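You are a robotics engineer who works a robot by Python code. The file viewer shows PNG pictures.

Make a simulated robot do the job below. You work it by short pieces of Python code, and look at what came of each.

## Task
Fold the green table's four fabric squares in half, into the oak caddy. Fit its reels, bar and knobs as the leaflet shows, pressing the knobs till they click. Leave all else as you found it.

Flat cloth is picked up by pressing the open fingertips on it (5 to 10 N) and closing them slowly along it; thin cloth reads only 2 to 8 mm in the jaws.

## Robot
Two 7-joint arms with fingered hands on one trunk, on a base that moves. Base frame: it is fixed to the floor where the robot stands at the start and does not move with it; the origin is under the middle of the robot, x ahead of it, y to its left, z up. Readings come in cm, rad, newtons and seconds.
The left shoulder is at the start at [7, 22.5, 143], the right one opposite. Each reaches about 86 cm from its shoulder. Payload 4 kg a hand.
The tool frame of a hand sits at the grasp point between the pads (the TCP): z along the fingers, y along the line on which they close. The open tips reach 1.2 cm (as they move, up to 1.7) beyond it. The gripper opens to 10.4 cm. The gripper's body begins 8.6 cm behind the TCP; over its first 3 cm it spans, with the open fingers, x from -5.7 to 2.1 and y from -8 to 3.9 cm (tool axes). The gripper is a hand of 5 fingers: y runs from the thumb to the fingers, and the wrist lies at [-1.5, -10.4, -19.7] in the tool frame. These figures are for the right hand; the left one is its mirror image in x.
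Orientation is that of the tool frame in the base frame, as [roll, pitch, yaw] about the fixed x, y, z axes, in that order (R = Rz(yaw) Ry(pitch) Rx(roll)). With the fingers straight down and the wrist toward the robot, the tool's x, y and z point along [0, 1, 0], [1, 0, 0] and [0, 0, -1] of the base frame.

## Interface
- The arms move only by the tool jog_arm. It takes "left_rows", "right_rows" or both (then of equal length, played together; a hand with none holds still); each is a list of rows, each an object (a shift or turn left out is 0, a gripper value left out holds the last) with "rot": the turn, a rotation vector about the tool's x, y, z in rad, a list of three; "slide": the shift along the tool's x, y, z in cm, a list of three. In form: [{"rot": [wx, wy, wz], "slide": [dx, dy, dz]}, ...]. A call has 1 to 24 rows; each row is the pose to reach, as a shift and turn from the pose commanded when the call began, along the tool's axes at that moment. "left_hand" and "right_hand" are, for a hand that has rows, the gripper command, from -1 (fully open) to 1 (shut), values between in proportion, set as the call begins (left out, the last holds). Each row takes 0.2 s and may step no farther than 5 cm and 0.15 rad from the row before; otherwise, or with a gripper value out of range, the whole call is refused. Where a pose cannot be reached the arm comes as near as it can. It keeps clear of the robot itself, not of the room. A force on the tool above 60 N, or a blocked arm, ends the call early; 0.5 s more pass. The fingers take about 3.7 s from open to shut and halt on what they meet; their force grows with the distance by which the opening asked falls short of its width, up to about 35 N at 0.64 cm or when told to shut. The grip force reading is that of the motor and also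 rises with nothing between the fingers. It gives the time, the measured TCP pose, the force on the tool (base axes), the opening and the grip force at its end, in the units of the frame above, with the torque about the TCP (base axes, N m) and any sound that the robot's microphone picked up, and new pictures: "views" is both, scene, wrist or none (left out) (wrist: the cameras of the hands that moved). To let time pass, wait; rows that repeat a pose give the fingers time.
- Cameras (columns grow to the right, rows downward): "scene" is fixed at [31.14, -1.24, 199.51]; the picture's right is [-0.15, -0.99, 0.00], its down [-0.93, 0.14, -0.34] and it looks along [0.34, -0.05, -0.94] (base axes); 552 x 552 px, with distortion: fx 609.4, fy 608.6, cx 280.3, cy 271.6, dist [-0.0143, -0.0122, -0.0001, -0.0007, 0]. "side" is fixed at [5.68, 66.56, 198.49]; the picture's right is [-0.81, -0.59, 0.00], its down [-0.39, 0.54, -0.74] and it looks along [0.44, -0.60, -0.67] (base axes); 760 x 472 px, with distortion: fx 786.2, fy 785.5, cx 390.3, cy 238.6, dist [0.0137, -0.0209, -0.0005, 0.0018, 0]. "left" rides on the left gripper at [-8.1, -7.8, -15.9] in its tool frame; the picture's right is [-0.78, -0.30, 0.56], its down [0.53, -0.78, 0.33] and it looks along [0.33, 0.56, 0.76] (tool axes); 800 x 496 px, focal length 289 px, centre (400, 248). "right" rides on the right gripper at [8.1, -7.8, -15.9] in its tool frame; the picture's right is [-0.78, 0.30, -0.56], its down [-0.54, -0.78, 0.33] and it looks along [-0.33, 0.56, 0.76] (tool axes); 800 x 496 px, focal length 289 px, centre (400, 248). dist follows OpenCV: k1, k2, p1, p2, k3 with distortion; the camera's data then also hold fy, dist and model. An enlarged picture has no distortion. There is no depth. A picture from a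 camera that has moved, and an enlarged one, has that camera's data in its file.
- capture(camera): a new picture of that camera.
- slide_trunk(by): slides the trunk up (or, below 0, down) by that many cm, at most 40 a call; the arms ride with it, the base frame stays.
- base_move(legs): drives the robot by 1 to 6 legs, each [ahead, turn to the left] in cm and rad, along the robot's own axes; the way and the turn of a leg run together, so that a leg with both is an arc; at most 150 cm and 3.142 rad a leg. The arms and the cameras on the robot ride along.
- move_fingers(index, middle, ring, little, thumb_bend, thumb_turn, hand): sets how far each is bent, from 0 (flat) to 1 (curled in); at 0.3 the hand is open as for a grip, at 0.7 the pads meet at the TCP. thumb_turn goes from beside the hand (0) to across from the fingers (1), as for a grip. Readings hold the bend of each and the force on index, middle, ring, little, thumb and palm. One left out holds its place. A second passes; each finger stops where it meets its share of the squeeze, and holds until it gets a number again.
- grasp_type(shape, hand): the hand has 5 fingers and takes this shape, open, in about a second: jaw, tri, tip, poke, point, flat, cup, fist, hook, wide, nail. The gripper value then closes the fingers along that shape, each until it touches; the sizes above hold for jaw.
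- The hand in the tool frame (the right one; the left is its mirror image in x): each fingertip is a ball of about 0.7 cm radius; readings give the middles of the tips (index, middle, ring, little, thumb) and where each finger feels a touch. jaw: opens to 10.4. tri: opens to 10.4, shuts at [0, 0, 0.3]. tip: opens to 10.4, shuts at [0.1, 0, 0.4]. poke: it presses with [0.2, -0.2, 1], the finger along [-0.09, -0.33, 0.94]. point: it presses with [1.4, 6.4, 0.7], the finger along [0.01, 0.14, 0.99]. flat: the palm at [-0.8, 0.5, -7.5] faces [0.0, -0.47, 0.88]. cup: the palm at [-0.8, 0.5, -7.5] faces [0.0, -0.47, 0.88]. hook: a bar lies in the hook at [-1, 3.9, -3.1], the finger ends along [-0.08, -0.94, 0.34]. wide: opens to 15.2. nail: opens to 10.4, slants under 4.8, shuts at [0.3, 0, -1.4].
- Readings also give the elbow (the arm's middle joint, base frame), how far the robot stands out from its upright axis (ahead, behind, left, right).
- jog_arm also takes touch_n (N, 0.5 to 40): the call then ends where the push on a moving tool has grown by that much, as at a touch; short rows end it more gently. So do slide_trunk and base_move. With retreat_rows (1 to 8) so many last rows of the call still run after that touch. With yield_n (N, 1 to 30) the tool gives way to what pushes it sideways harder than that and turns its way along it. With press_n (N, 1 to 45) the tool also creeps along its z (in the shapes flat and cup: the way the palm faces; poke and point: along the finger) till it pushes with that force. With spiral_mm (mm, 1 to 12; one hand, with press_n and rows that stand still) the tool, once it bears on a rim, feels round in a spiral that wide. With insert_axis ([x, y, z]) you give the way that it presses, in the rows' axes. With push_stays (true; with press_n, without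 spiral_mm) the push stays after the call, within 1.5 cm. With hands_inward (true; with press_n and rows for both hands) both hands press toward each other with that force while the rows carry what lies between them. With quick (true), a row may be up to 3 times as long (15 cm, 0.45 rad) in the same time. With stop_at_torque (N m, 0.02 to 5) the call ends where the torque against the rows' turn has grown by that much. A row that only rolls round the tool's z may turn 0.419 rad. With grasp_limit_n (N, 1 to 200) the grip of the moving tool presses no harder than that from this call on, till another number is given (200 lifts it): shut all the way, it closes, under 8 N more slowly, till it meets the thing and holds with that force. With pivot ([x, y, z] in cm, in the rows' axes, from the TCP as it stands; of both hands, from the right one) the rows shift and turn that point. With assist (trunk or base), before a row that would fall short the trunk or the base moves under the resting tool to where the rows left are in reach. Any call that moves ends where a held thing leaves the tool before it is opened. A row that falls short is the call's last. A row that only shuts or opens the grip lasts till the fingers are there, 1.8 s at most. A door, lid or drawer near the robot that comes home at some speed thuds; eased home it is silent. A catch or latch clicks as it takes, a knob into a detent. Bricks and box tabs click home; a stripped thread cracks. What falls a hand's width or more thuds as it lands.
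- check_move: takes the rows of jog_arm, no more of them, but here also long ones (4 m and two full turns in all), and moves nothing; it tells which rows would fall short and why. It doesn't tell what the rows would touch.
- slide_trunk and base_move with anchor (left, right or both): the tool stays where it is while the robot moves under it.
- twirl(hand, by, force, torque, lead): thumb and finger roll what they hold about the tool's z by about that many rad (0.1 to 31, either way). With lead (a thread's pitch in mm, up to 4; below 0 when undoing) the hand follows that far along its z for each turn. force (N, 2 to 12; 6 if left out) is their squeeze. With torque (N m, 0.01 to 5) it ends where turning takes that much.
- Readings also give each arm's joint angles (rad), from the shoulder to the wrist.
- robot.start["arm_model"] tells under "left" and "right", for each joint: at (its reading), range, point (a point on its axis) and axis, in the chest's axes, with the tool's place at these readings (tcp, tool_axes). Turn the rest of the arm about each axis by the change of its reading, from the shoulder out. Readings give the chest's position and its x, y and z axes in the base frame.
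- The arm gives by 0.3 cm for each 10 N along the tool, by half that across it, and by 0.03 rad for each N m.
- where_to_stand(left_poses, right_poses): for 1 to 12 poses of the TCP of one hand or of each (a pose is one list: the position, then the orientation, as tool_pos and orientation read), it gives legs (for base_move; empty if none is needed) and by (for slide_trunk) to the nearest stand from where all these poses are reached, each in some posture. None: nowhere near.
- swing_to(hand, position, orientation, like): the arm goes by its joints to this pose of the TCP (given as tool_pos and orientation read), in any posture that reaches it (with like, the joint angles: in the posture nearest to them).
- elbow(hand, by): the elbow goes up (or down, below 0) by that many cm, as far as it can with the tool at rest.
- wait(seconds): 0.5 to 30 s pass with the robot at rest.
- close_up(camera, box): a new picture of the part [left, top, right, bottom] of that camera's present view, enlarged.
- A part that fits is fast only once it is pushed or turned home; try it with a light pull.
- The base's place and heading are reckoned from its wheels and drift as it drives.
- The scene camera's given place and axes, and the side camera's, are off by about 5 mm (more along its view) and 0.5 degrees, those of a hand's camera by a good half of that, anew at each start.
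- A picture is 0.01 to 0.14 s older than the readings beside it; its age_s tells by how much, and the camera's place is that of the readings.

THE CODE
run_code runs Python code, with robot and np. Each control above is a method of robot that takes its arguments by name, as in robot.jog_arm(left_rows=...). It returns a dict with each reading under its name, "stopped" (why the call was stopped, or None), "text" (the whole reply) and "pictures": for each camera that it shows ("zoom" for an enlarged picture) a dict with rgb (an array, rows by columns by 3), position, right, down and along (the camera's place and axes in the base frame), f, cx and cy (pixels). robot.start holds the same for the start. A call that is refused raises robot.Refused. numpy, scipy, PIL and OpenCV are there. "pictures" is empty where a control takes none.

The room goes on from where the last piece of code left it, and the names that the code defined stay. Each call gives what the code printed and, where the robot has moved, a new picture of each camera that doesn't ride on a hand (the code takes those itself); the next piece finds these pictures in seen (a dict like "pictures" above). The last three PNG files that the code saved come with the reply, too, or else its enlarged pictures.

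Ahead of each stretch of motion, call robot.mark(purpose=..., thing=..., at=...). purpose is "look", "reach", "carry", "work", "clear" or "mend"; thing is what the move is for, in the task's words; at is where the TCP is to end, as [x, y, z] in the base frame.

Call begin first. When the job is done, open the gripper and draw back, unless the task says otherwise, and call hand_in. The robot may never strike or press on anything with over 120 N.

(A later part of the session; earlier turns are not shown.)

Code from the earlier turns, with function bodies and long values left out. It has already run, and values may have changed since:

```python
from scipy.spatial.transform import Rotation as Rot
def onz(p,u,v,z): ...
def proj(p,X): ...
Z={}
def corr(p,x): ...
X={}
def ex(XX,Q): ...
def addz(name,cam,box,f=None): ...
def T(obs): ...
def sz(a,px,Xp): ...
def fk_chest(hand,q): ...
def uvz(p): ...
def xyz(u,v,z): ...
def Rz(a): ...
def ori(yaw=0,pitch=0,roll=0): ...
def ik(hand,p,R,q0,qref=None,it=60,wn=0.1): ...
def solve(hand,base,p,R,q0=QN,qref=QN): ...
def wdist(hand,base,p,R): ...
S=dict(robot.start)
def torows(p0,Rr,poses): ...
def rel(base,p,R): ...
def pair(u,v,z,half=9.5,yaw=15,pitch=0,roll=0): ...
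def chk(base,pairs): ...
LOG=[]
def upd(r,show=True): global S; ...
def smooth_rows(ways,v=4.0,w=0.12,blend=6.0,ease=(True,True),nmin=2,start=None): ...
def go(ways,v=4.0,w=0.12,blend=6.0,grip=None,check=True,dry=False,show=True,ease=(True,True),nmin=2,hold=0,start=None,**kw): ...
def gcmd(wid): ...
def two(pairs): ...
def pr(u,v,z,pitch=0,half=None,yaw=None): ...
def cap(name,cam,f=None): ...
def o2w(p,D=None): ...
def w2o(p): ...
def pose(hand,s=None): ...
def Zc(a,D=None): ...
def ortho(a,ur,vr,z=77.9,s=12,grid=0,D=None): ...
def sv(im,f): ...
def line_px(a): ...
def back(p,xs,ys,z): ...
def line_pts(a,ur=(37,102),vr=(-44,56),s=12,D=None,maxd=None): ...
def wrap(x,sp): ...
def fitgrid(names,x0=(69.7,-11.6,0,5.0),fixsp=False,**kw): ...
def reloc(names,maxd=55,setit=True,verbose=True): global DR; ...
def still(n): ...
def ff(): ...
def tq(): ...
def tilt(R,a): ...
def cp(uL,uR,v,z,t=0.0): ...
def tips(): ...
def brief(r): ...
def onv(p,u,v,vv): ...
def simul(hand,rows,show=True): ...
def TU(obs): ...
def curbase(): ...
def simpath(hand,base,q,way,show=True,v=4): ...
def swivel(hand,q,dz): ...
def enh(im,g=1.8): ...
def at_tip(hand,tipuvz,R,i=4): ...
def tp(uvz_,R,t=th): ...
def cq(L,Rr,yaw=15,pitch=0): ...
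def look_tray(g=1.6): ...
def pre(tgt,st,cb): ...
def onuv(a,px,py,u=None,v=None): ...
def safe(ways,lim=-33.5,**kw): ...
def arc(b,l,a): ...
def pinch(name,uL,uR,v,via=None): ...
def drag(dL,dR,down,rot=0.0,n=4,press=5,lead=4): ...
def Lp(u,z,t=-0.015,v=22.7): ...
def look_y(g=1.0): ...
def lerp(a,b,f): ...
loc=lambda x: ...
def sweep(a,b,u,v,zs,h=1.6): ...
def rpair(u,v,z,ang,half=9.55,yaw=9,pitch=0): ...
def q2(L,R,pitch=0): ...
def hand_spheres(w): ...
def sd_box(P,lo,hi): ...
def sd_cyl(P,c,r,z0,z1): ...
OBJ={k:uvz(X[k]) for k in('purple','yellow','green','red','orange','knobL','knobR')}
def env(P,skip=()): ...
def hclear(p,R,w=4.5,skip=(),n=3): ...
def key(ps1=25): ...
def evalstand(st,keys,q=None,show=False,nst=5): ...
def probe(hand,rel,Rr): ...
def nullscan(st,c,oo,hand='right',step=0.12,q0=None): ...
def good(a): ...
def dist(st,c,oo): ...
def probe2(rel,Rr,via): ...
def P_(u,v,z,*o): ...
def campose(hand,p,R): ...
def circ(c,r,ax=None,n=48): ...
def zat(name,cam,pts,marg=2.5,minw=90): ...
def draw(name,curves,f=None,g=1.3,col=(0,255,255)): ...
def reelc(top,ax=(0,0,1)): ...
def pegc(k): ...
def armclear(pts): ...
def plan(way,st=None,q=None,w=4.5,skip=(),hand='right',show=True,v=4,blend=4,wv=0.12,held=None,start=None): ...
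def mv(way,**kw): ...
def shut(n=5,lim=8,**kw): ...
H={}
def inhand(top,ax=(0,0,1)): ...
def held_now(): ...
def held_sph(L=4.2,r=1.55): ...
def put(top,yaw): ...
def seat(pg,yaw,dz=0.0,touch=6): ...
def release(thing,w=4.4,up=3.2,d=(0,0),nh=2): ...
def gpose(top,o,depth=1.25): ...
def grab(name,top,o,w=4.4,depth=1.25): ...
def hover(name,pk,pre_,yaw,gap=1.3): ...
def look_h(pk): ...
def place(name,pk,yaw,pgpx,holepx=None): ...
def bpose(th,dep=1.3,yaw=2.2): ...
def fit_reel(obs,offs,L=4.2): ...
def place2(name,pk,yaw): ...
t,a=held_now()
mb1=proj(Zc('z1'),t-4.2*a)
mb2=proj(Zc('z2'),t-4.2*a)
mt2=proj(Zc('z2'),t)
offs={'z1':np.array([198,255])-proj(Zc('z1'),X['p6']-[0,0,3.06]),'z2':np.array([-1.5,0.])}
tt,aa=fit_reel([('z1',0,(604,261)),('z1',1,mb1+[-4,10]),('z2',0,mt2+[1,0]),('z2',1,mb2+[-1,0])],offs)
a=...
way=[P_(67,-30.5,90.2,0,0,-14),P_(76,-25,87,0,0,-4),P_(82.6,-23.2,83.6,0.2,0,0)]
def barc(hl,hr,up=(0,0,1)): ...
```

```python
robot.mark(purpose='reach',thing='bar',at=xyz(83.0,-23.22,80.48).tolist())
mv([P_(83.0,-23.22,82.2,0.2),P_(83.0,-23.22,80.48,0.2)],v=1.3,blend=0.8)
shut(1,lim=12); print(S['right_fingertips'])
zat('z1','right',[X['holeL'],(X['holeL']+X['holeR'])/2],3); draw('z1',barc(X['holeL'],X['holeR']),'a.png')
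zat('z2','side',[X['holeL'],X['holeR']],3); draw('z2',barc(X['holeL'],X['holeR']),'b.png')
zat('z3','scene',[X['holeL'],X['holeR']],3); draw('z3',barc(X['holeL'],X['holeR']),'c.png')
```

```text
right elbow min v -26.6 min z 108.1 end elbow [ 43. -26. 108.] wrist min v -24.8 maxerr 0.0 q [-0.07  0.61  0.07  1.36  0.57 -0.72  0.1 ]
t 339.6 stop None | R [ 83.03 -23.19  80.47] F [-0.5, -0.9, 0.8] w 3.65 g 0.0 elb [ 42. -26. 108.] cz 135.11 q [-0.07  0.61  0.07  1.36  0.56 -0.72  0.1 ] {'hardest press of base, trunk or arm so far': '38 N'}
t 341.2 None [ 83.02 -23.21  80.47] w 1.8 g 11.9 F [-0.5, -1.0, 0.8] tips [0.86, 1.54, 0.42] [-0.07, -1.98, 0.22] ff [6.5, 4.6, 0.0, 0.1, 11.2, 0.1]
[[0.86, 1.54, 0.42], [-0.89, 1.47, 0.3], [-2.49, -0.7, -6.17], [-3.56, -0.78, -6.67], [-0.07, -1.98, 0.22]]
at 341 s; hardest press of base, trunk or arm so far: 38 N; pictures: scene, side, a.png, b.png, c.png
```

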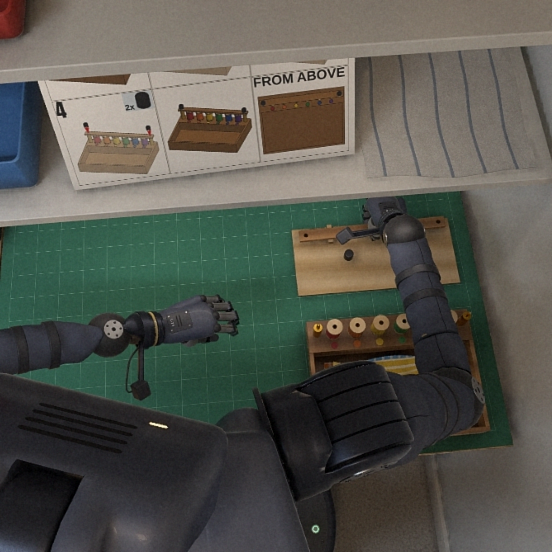

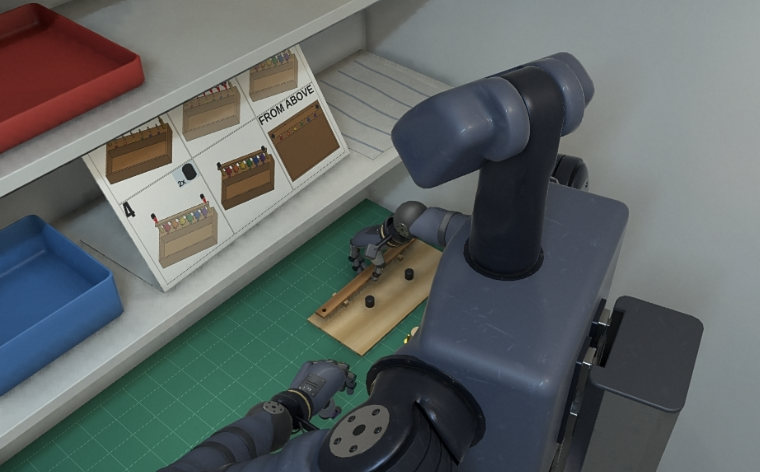

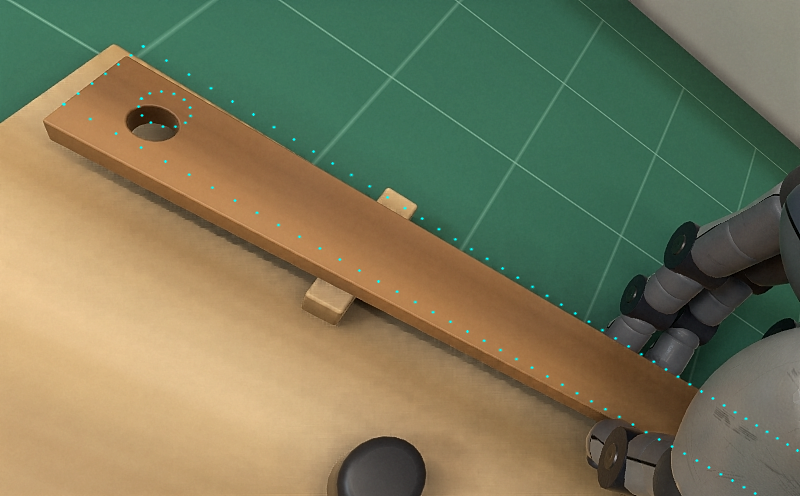

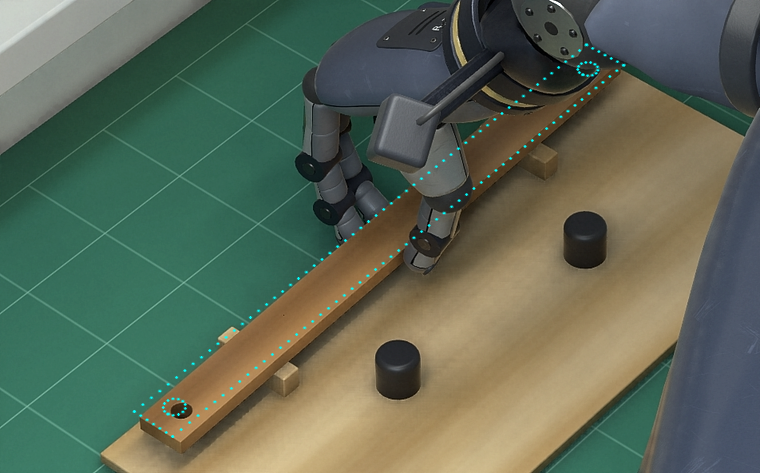

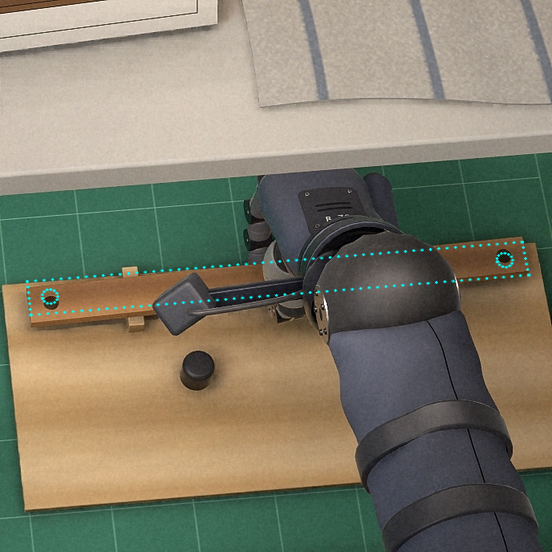

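```python
hl=onz(Zc('z3'),51,301,80.46); hr=onz(Zc('z3'),504,256,80.46); print(uvz(hl).round(2),uvz(hr).round(2),uvz(onz(Zc('z1'),152,123,80.46)).round(2),uvz(onz(Zc('z2'),181,409,80.46)).round(2),np.linalg.norm(hl-hr))
def setbar(hl,hr):
    p,R=pose('right'); H['hl']=R.T@(hl-p); H['hr']=R.T@(hr-p); print('bar in hand',H['hl'].round(2),H['hr'].round(2))
def barnow():
    p,R=pose('right'); return p+R@H['hl'],p+R@H['hr']
def putbar(ztop):
    R=ori(0); e=R@(H['hl']-H['hr']); e/=np.linalg.norm(e); t=X['postL']-X['postR']; t[2]=0; t/=np.linalg.norm(t)
    k=np.cross(e,t); R=Rot.from_rotvec(k).as_matrix()@R
    c=(X['postL']+X['postR'])/2; c[2]=ztop
    return c-R@(H['hl']+H['hr'])/2,R
setbar(hl,hr)
hb=np.array([[*(H['hl']+(H['hr']-H['hl'])*f+[0,0,0.4]),1.2] for f in np.linspace(-0.02,1.02,25)])
way=[P_(82.7,-23.2,84,0),P_(75,-23.2,87.5,-0.5),P_(66.5,-23.15,92,-1),putbar(89.17+0.8+0.9)]
plan(way,w=2.2,held=hb,skip=('bar',),v=3)
robot.mark(purpose='carry',thing='bar',at=way[-1][0].tolist())
mv(way,v=3)
def look_bar():
    hl,hr=barnow(); pins=[X['postL'],X['postR']]
    zat('z1','right',[hl,X['postL']-[0,0,2]],3); draw('z1',barc(hl,hr)+pins,'a.png')
    zat('z2','left',[hl,hr,X['postL']-[0,0,2]],3); draw('z2',barc(hl,hr)+pins,'b.png')
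    zat('z3','scene',[hl],3,40); zat('z4','scene',[hr],3,40); sv(np.concatenate([draw('z3',barc(hl,hr)+pins),draw('z4',barc(hl,hr)+pins)],1),'c.png')
look_bar()
```

```text
[82.59 -9.08 80.46] [ 83.29 -37.44  80.46] [82.42 -9.08 80.46] [82.59 -9.13 80.46] 28.36570430855167
bar in hand [14.13 -0.43  0.01] [-14.23   0.26   0.01]
11 rows err 0.00 hand (2.0, 'board', 'ttip') arm (4.8, 'lamp', 'fore') jmargin (0.21, 1) q2min 0.46 elb [ 20. -28. 117.] q [-0.94  0.46  0.52  2.21  0.54 -0.79  0.25] held (0.1, 'postL')
right elbow min v -29.7 min z 108.3 end elbow [ 20. -28. 117.] wrist min v -24.7 maxerr 0.0 q [-0.94  0.46  0.52  2.21  0.54 -0.79  0.25]
t 344.1 stop None | R [ 60.47 -23.23  90.92] F [-0.5, -0.2, -0.3] w 1.8 g 11.7 elb [ 20. -28. 117.] cz 135.11 q [-0.94  0.46  0.53  2.21  0.55 -0.79  0.23] {'hardest press of base, trunk or arm so far': '38 N'}
at 344 s; hardest press of base, trunk or arm so far: 38 N; pictures: scene, side, a.png, b.png, c.png
```

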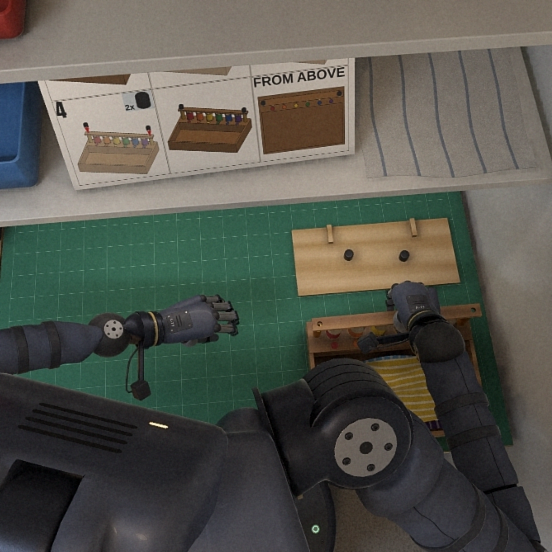

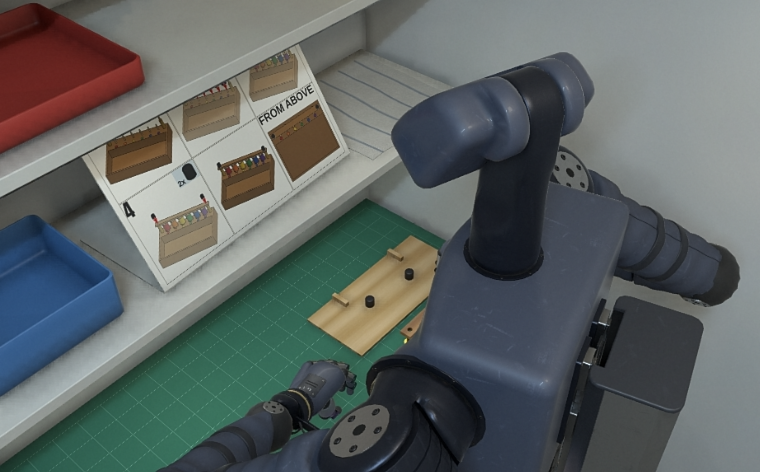

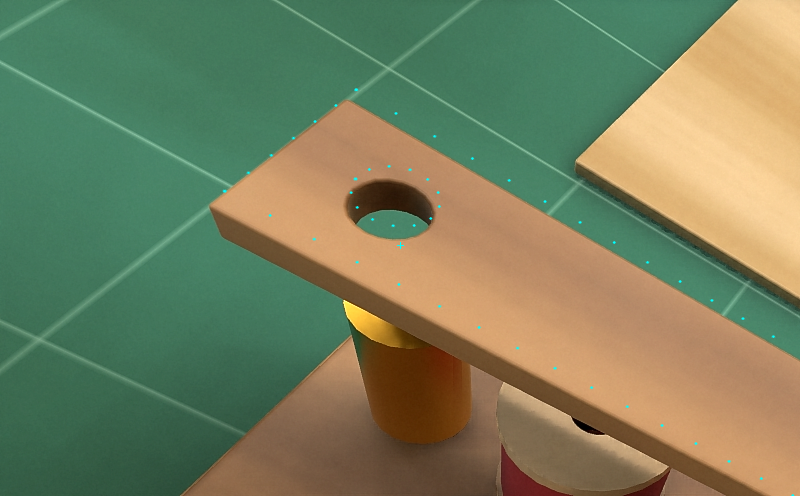

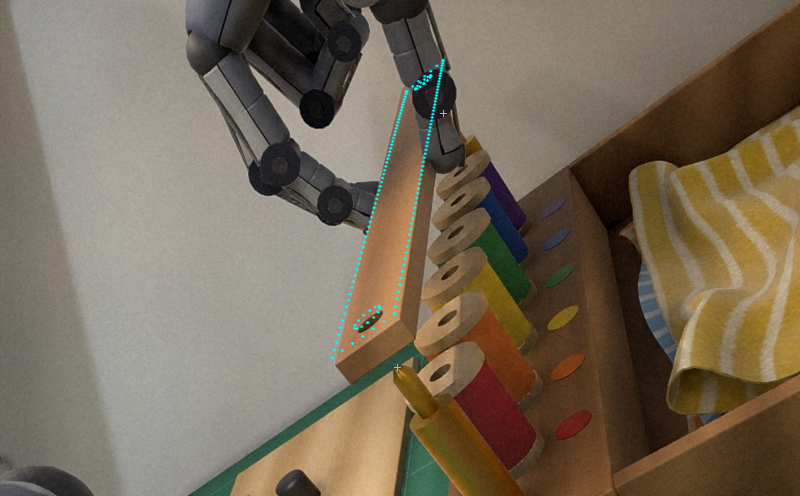

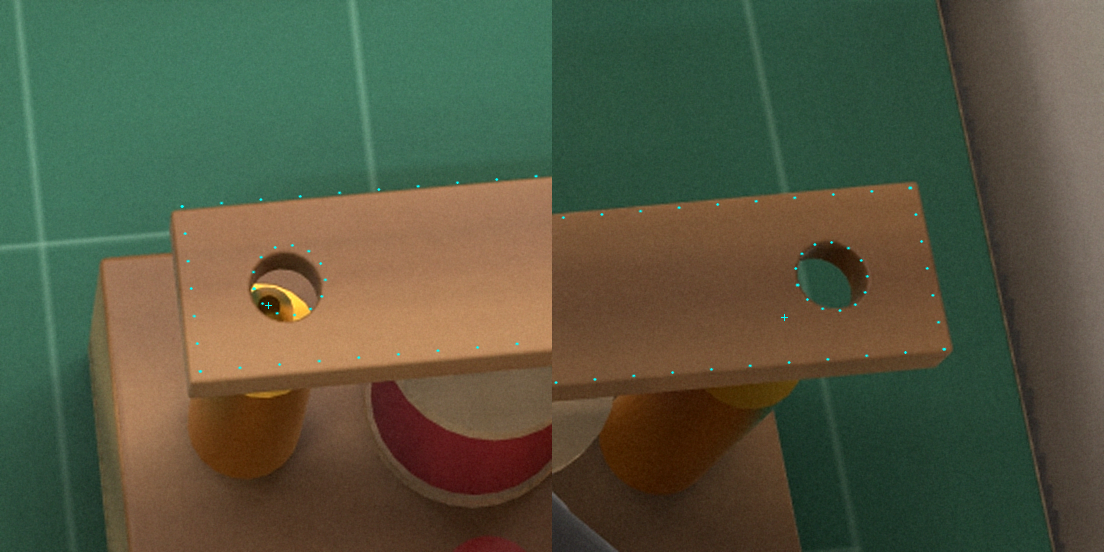

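```python
hl,hr=barnow()
x,e=T([('z3',285,287),('z2',370,320)]); print(uvz(x).round(2),e,uvz(hl).round(2),uvz(hr).round(2))
hl=onz(Zc('z3'),285,287,(x[2]+hl[2])/2); hr=onz(Zc('z4'),280,275,hr[2]); print(uvz(hl).round(2),uvz(hr).round(2)); setbar(hl,hr)
way=[putbar(90.3),putbar(88.3)]
robot.mark(purpose='carry',thing='bar',at=way[-1][0].tolist())
mv(way,v=0.55,blend=0.3,touch_n=6)
look_bar()
```

```text
[60.26 -9.05 90.82] [0.01, 0.01] [60.31 -9.1  90.91] [ 60.47 -37.47  90.91]
[60.23 -9.05 90.87] [ 60.5  -37.48  90.91]
bar in hand [14.18 -0.5   0.05] [-14.25   0.29   0.01]
right elbow min v -27.6 min z 115.4 end elbow [ 20. -27. 115.] wrist min v -24.5 maxerr 0.0 q [-0.9   0.43  0.47  2.14  0.51 -0.75  0.22]
t 346.0 stop None | R [ 60.56 -23.15  88.29] F [-1.2, 0.7, 0.5] w 1.8 g 11.9 elb [ 20. -27. 115.] cz 135.11 q [-0.9   0.43  0.47  2.14  0.51 -0.75  0.22] {'hardest press of base, trunk or arm so far': '38 N'}
at 346 s; hardest press of base, trunk or arm so far: 38 N; pictures: scene, side, a.png, b.png, c.png
```

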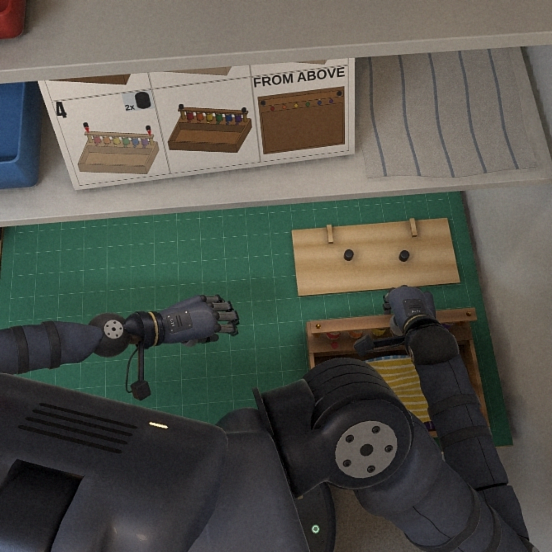

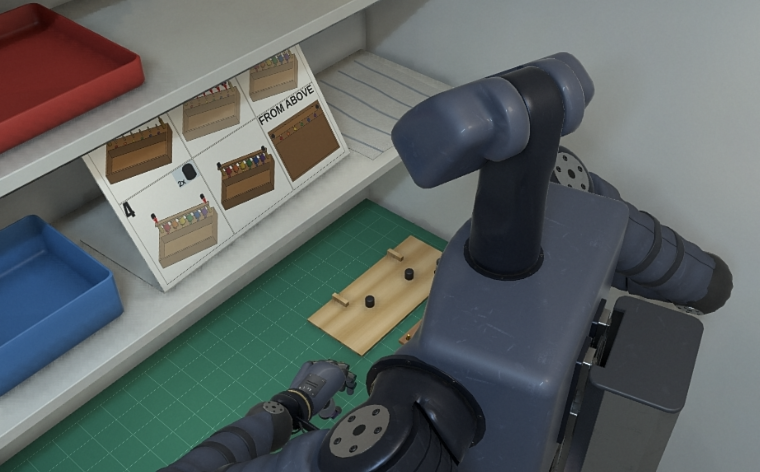

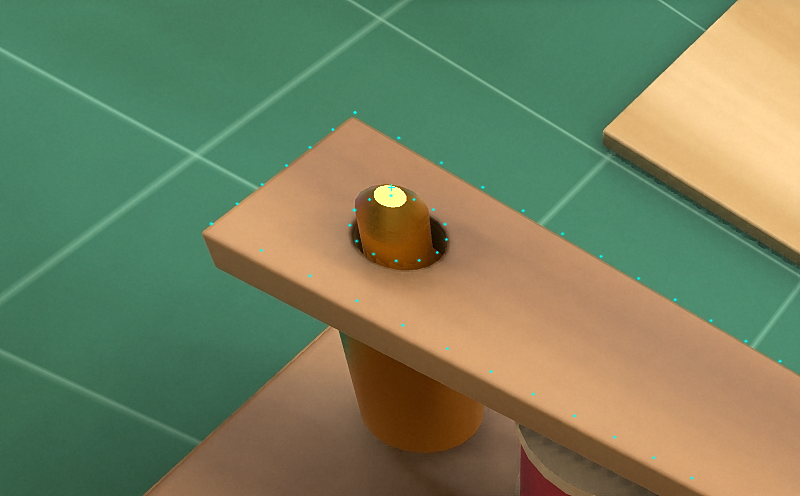

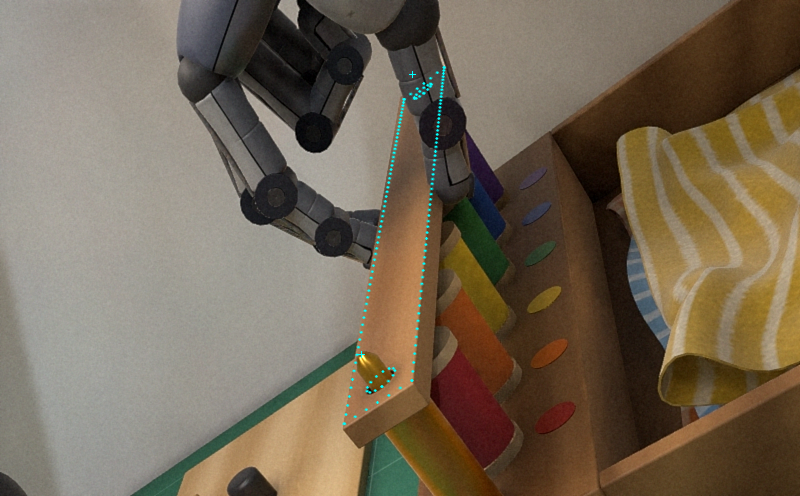

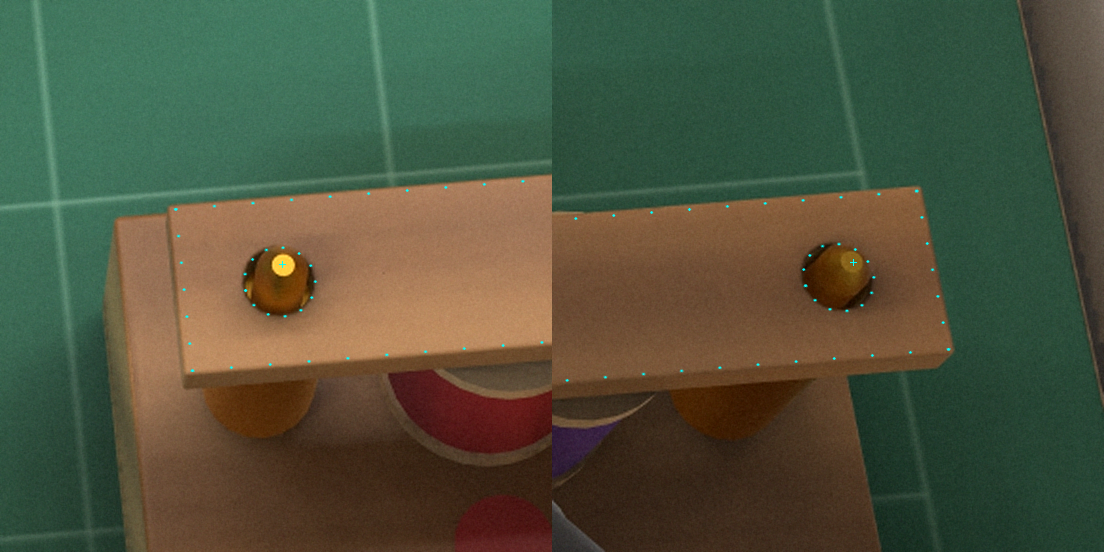

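```python
_env0=env
def env(P,skip=()):
    d=_env0(P,tuple(skip)+('bar',))
    if 'bar2' not in skip: d['bar2']=sd_box(P,(59.3,-38.65,87.4),(61.57,-7.63,88.3))
    return d
release('bar',w=3.4,up=2.6,nh=2)
def knobc(top,ax=(0,0,1),h=1.9):
    ax=np.array(ax,float); return [circ(top,0.8,ax,20),circ(top-0.25*ax,1.02,ax,24),circ(top-h*ax,1.02,ax,24)]
X['knobL']=xyz(77.65,-17.6,80.37); X['knobR']=xyz(76.58,-29.26,80.37)
way=[P_(68,-20.5,90,6),P_(75,-18,86.5,12),P_(77.4,-17.65,83.4,14)]
plan(way,w=3.4,v=3.5)
robot.mark(purpose='reach',thing='left knob',at=xyz(77.65,-17.6,80.1).tolist())
mv(way,v=3.5,blend=3)
zat('z1','right',[X['knobL'],X['knobL']-[0,0,2]],3); draw('z1',knobc(X['knobL']),'a.png')
zat('z2','side',[X['knobL'],X['knobR']],2.5); draw('z2',knobc(X['knobL'])+knobc(X['knobR']),'b.png')
zat('z3','left',[X['postL'],X['postR'],X['postL']-[0,0,6]],2.5); draw('z3',barc(X['postL']-[0,0,.87],X['postR']-[0,0,.87]),'c.png')
```

```text
released t 348.4 None [ 60.6  -23.16  90.93] w 3.32 {}
8 rows err 0.00 hand (1.1, 'bar2', 'ttip') arm (7.1, 'lamp', 'fore') jmargin (0.25, 1) q2min 0.47 elb [ 38. -29. 110.] q [-0.27  0.69  0.04  1.66  0.65 -0.75  0.05]
right elbow min v -30.1 min z 110.1 end elbow [ 38. -29. 110.] wrist min v -24.2 maxerr 0.0 q [-0.27  0.69  0.04  1.66  0.65 -0.75  0.05]
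t 350.4 stop None | R [ 77.43 -17.64  83.32] F [-0.8, -0.5, 1.1] w 3.32 g 0.0 elb [ 38. -29. 110.] cz 135.11 q [-0.26  0.68  0.04  1.66  0.65 -0.77  0.05] {'hardest press of base, trunk or arm so far': '38 N'}
at 350 s; hardest press of base, trunk or arm so far: 38 N; pictures: scene, side, a.png, b.png, c.png
```

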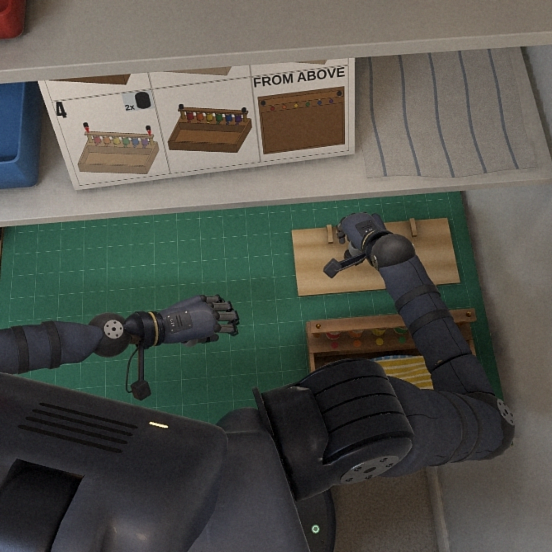

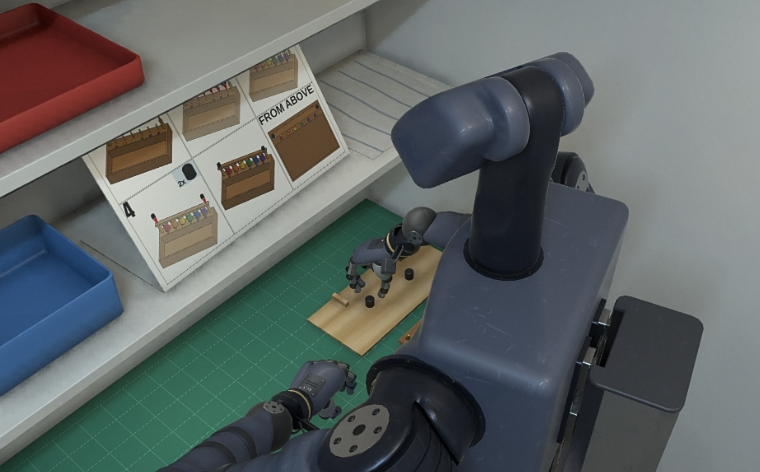

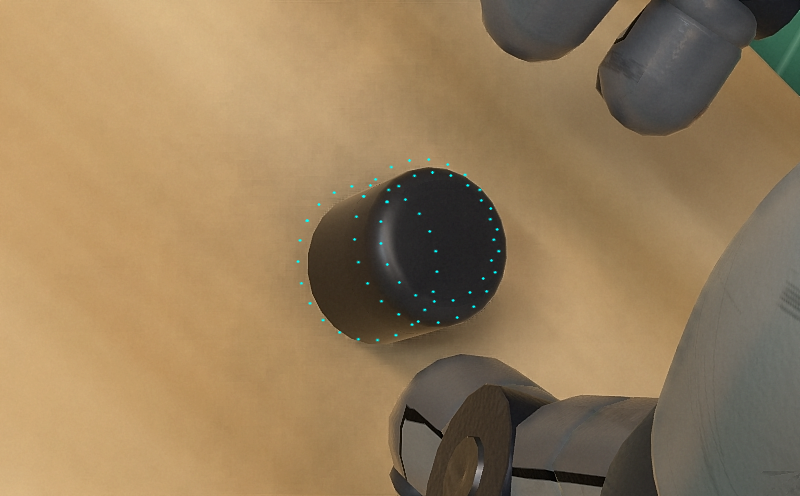

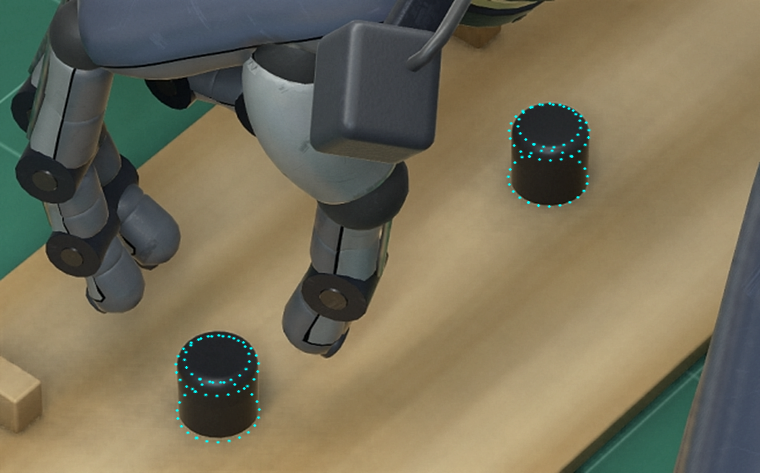

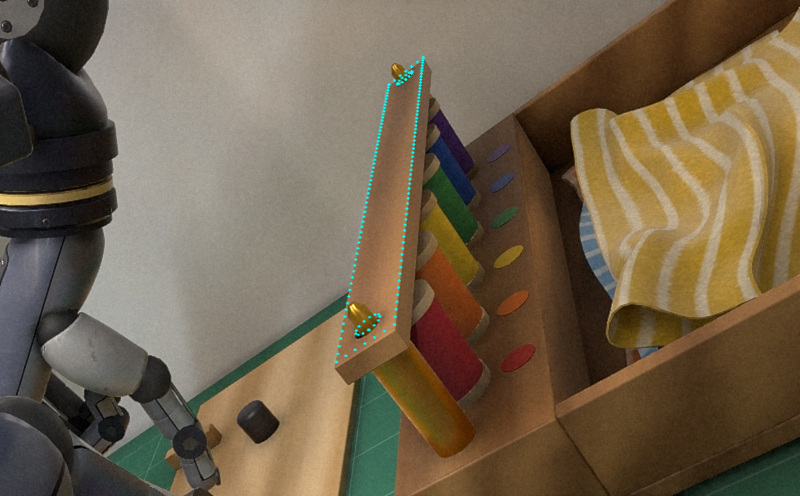

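```python
c=onz(Zc('z1'),*(proj(Zc('z1'),X['knobL'])+[9,7]),80.37); print(uvz(c).round(2)); X['knobL']=c
R=ori(14); g=(np.array([c[0],c[1],79.95])+0.07*R[:,1],R)
robot.mark(purpose='reach',thing='left knob',at=g[0].tolist())
mv([(g[0]+[0,0,2],R),g],v=1.3,blend=0.8)
shut(1,lim=30); print(S['right_fingertips'])
zat('z1','right',[c,c-[0,0,2]],3); draw('z1',knobc(c),'a.png')
zat('z2','side',[c],4); draw('z2',knobc(c),'b.png')
```

```text
[ 77.67 -17.75  80.37]
right elbow min v -28.4 min z 109.0 end elbow [ 39. -27. 109.] wrist min v -21.7 maxerr 0.0 q [-0.22  0.65 -0.01  1.54  0.66 -0.67 -0.01]
t 351.9 stop None | R [ 77.74 -17.74  79.97] F [-2.0, -1.6, 1.7] w 3.32 g 0.1 elb [ 39. -27. 109.] cz 135.11 q [-0.22  0.65 -0.01  1.54  0.66 -0.67 -0.01] {'hardest press of base, trunk or arm so far': '38 N'}
t 354.6 None [ 77.75 -17.64  79.98] w 0.88 g 27.7 F [-1.9, -1.9, 2.0] tips [1.22, 1.03, 0.42] [-0.02, -1.34, 0.34] ff [10.1, 13.3, 0.0, 0.0, 23.8, 0.1]
[[1.22, 1.03, 0.42], [-0.76, 1.32, 0.27], [-2.47, -0.64, -6.54], [-3.69, -0.46, -6.96], [-0.02, -1.34, 0.34]]
at 355 s; hardest press of base, trunk or arm so far: 38 N; pictures: scene, side, a.png, b.png
```

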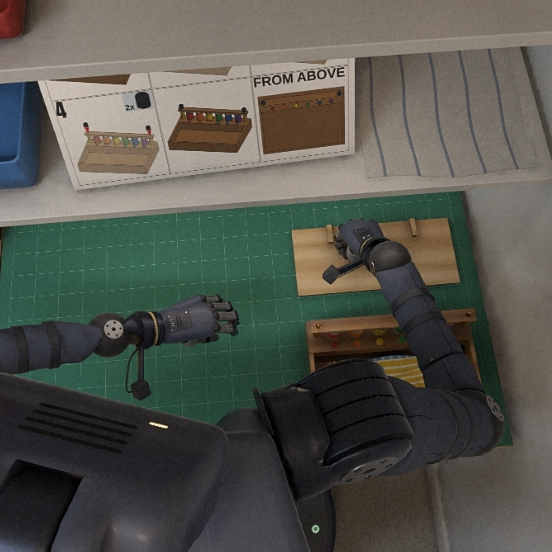

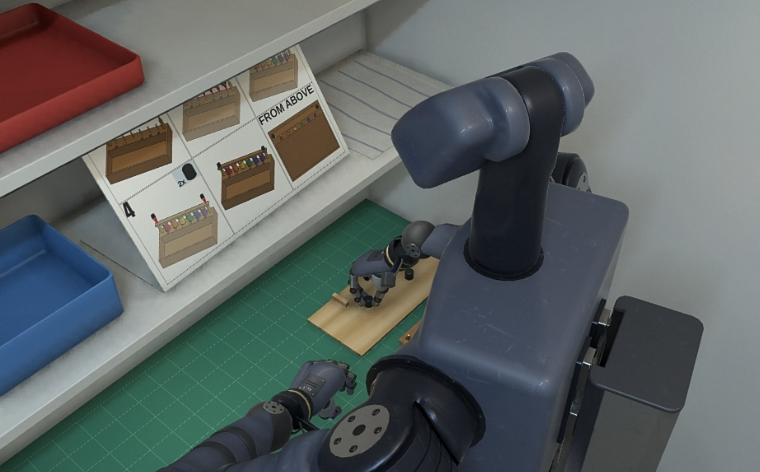

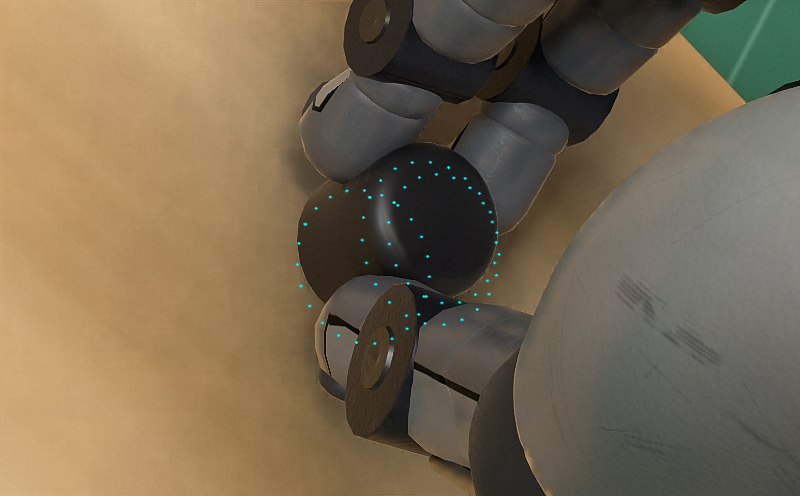

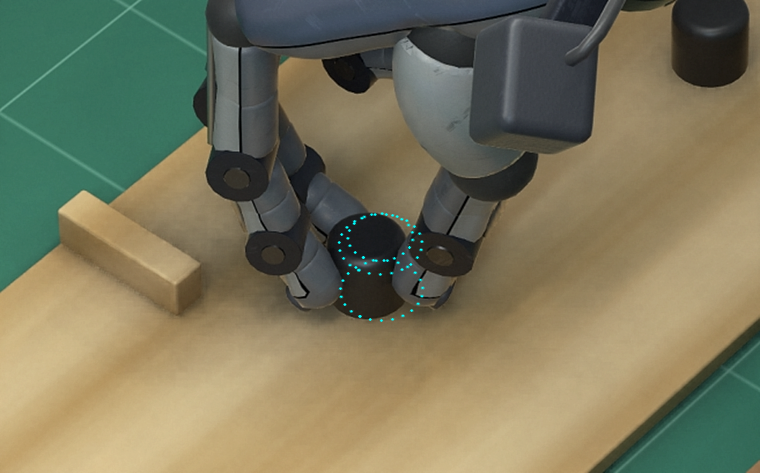

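```python
inhand(onz(Zc('z1'),*(proj(Zc('z1'),c)+[-3,-19]),80.37)); H['lean']=(0,0); del OBJ['knobL']
way=[P_(77.4,-17.4,83.5,15),P_(69,-12.5,90.5,22),P_(63.5,-9.8,92.2,26),put(X['postL']+[0,0,1.9+0.7],27)]
q=plan(way,w=2,held=np.array([[*(H['top']-H['ax']*1.0),1.1]]),v=3.3)
robot.mark(purpose='carry',thing='left knob',at=way[-1][0].tolist())
mv(way,v=3.3,blend=3)
def look_k(pk):
    t,a=held_now(); cs=knobc(t,a)+[X[pk],circ(X[pk]-[0,0,.92],.48,n=14)]
    zat('z1','right',[t,X[pk]-[0,0,1]],2.6,70); draw('z1',cs,'a.png')
    zat('z2','left',[t,X[pk]-[0,0,1]],2.6,70); draw('z2',cs,'b.png',1.7)
    zat('z3','scene',[t,X[pk]-[0,0,1]],3,50); draw('z3',cs,'c.png')
look_k('postL')
```

```text
in hand [ 0.04  0.09 -0.39] [-0.002  0.002 -1.   ]
10 rows err 0.00 hand (1.5, 'board', 'ttip') arm (7.3, 'lamp', 'fore') jmargin (0.18, 4) q2min 0.62 elb [ 25. -30. 115.] q [-0.82  0.62  0.17  2.33  0.47 -0.84  0.12] held (0.5, 'postL')
right elbow min v -31.3 min z 109.3 end elbow [ 25. -30. 115.] wrist min v -21.6 maxerr 0.0 q [-0.82  0.62  0.17  2.33  0.47 -0.84  0.12]
t 357.1 stop None | R [60.36 -9.09 91.38] F [0.2, -0.1, 1.6] w 0.88 g 26.0 elb [ 25. -30. 115.] cz 135.0 q [-0.82  0.61  0.18  2.34  0.48 -0.84  0.1 ] {'hardest press of base, trunk or arm so far': '38 N'}
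at 357 s; hardest press of base, trunk or arm so far: 38 N; pictures: scene, side, a.png, b.png, c.png
```

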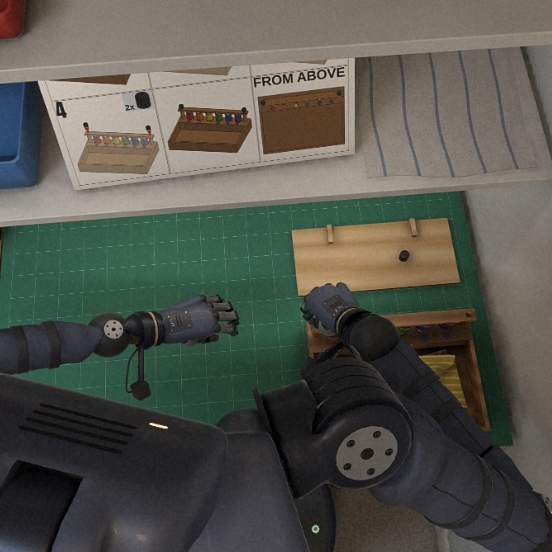

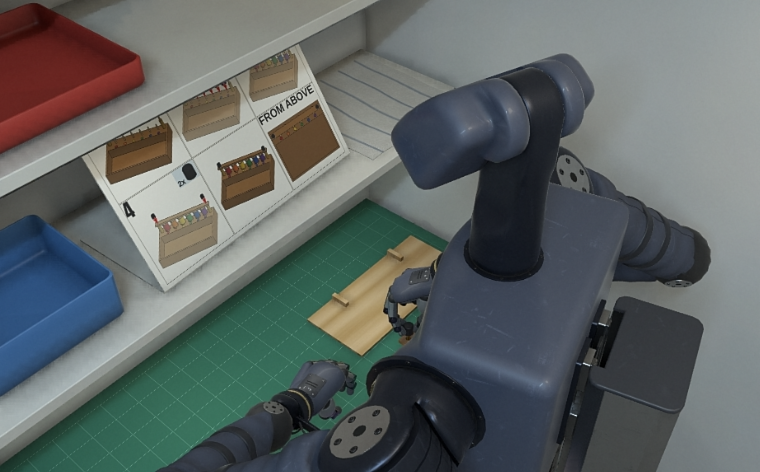

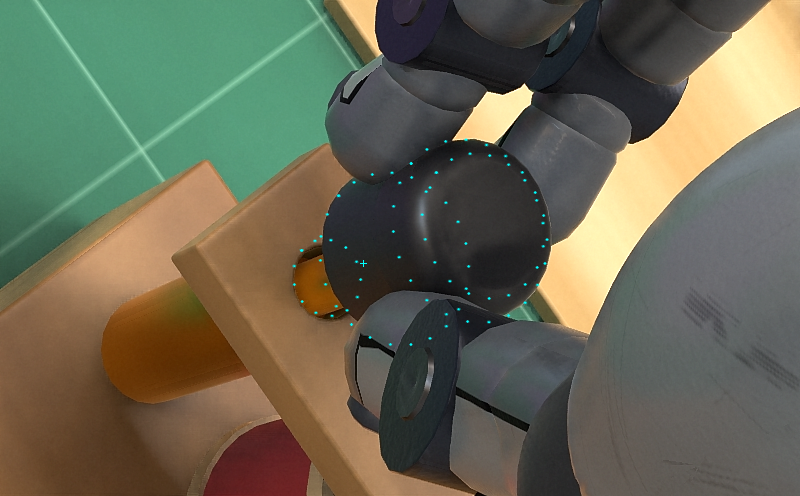

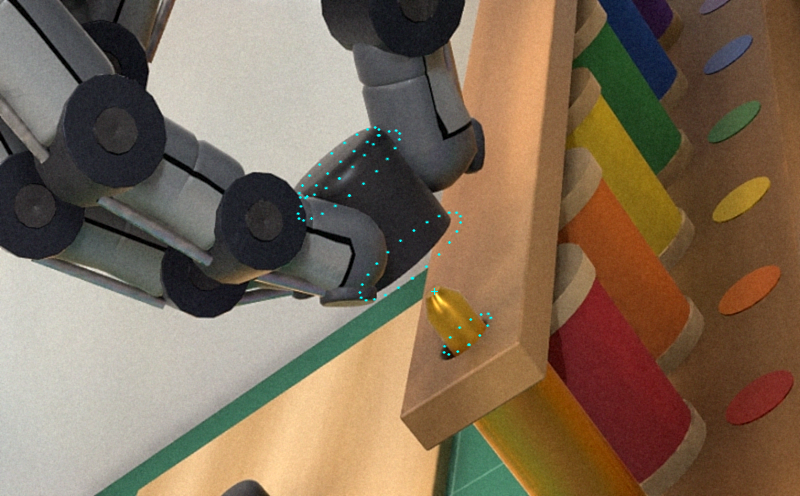

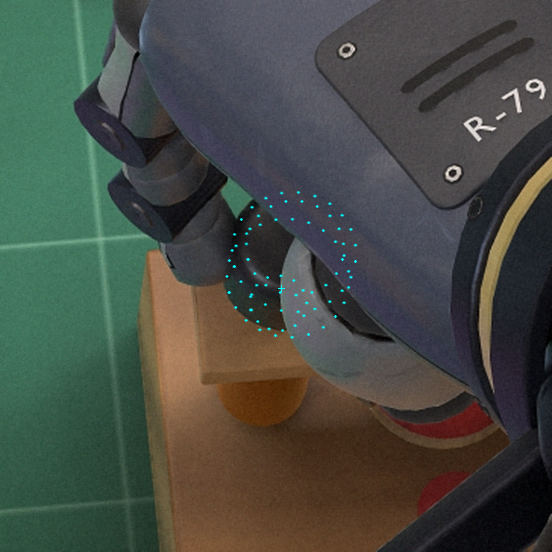

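```python
t,a=held_now(); print(uvz(t).round(2))
inhand(t+xyz(0.09,0.04,0))
robot.mark(purpose='work',thing='left knob',at=put(X['postL']+[0,0,1.0],27)[0].tolist())
mv([put(X['postL']+[0,0,1.9+0.15],27),put(X['postL']+[0,0,1.9-0.4],27)],v=0.45,blend=0.2,touch_n=6)
def press(n,rows=6):
    r=upd(robot.jog_arm(right_rows=still(rows),press_n=n),False); t,a=held_now()
    print('t',r['time_s'],r.get('stopped'),'TCP',uvz(pose('right')[0]).round(2),'top',uvz(t).round(2),'F',r['right_wrist_force'],'w',r['right_gripper_width'],'g',r['right_grasp_force'],'tips',np.array(r['right_fingertips'])[[0,1,4]].tolist(),'ff',r['right_finger forces'])
    print([l for l in r['text'].split('\n') if 'click' in l or 'sound' in l or 'heard' in l or 'microphone' in l]); return r
r=press(20)
look_k('postL')
```

```text
[60.43 -9.02 91.77]
in hand [ 0.04  0.19 -0.39] [-0.003  0.007 -1.   ]
right elbow min v -30.3 min z 115.0 end elbow [ 25. -30. 115.] wrist min v -15.2 maxerr 0.0 q [-0.81  0.6   0.16  2.31  0.46 -0.81  0.09]
t 358.4 stop None | R [60.28 -9.03 90.28] F [0.3, -0.7, 1.4] w 0.92 g 21.2 elb [ 25. -30. 115.] cz 135.0 q [-0.81  0.6   0.15  2.31  0.46 -0.82  0.09] {'hardest press of base, trunk or arm so far': '38 N'}
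t 360.1 None TCP [60.24 -8.82 89.41] top [60.39 -8.71 89.8 ] F [-4.2, 0.4, 17.4] w 1.03 g 30.0 tips [[0.38, 1.24, 0.36], [-1.07, 1.1, 0.29], [0.27, -1.23, 0.2]] ff [46.0, 41.0, 0.0, 0.0, 33.2, 0.0]
[]
at 360 s; hardest press of base, trunk or arm so far: 38 N; pictures: scene, side, a.png, b.png, c.png
```

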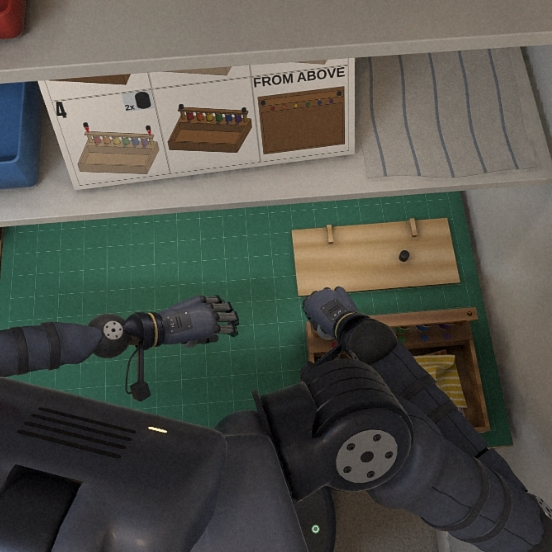

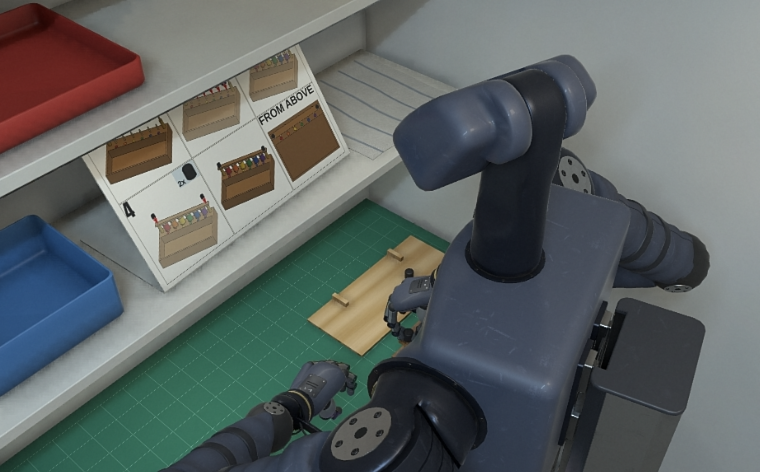

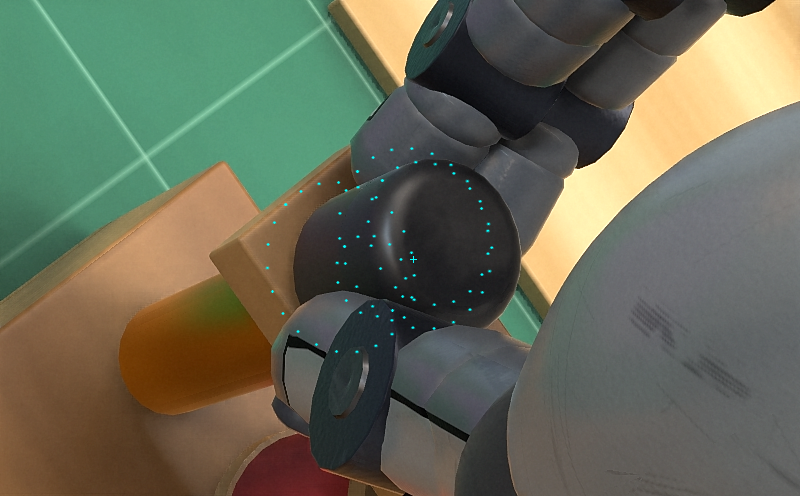

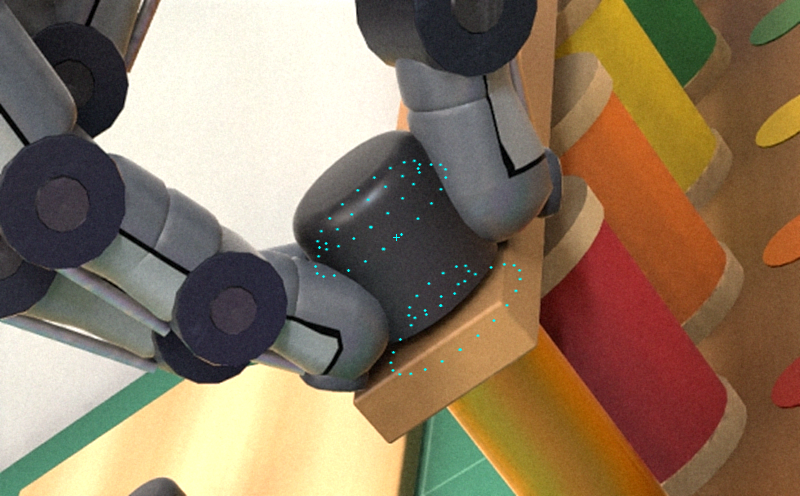

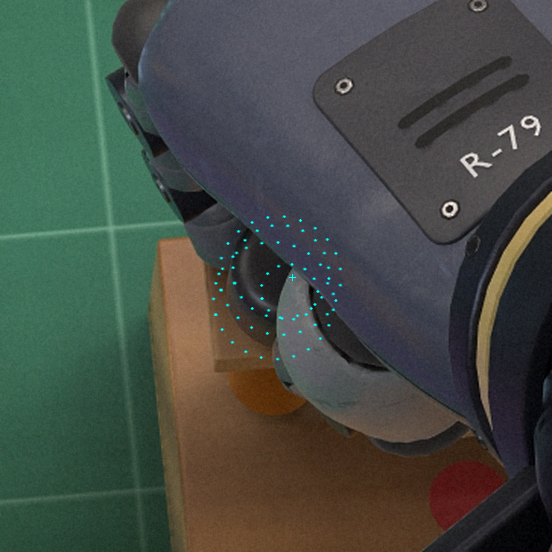

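```python
print(r['text'])
print(LOG[-2].get('stopped'),[k for k in LOG[-2] if k not in LOG[-3]])
t=X['postL'].copy(); t[2]=88.25+1.9
zat('z2','left',[t,X['postL']-[0,0,1]],2.2,60); draw('z2',knobc(t)+barc(X['postL']-[0,0,.92],X['postR']-[0,0,.92]),'b.png',1.2)
```

```text
time_s: 360.1
left_tool_pos: [61.31, 4.13, 88.2]
left_orientation: [2.709, 0.0, 0.136]
left_wrist_force: [-2.3, -0.3, -1.2]
left_mean force: [-2.67, -0.31, -1.15]
left_ft_torque: [-0.11, -0.39, 0.23]
left_gripper_width: 2.4
left_grasp_force: 0.0
left_shape: jaw
left_bend: [0.61, 0.61, 0.61, 0.61, 0.61, 1.0]
left_finger forces: [0.1, 0.0, 0.1, 0.0, 0.1, 0.1]
left_fingertips: [[-0.56, 1.92, 0.39], [1.07, 1.87, 0.43], [2.78, 2.0, 0.04], [4.18, 2.09, -1.22], [0.0, -1.99, 0.31]]
left_joint angles: [1.004, 0.346, -1.976, 1.627, -0.768, 0.033, 1.676]
left_elbow: [54.4, 48.0, 117.3]
right_tool_pos: [59.63, -13.55, 89.41]
right_orientation: [3.124, 0.0, 1.964]
right_wrist_force: [-4.2, 0.4, 17.4]
right_mean force: [-2.67, -0.82, 12.27]
right_ft_torque: [-0.04, -0.2, 0.03]
right_gripper_width: 1.03
right_grasp_force: 30.0
right_shape: tri
right_bend: [0.67, 0.68, 1.0, 1.0, 0.65, 1.0]
right_finger forces: [46.0, 41.0, 0.0, 0.0, 33.2, 0.0]
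right_fingertips: [[0.38, 1.24, 0.36], [-1.07, 1.1, 0.29], [-2.49, -0.36, -6.65], [-3.71, -0.5, -7.06], [0.27, -1.23, 0.2]]
right_touch: [[0.31, 1.02, 0.52], [-0.7, 0.88, 0.44], -, -, [0.17, -0.85, 0.23]]
right_joint angles: [-0.803, 0.595, 0.134, 2.274, 0.459, -0.778, 0.08]
right_elbow: [22.5, -31.5, 114.7]
right joints allow a turn about the tool's z of: [0.698, -4.712]
trunk travel left (down, up): [-84.6, 9.4]
robot x, y, heading: [26.93, 11.28, 0.165]
stands out: [41.0, 27.0, 39.0, 48.0]
chest position: [26.55, 11.05, 135.01]
chest axes: [[0.9863, 0.1647, 0.0017], [-0.1647, 0.9863, -0.001], [-0.0019, 0.0007, 1.0]]
hardest press of base, trunk or arm so far: 38 N
stops so far: 2
None []
at 360 s; hardest press of base, trunk or arm so far: 38 N; pictures: b.png
```

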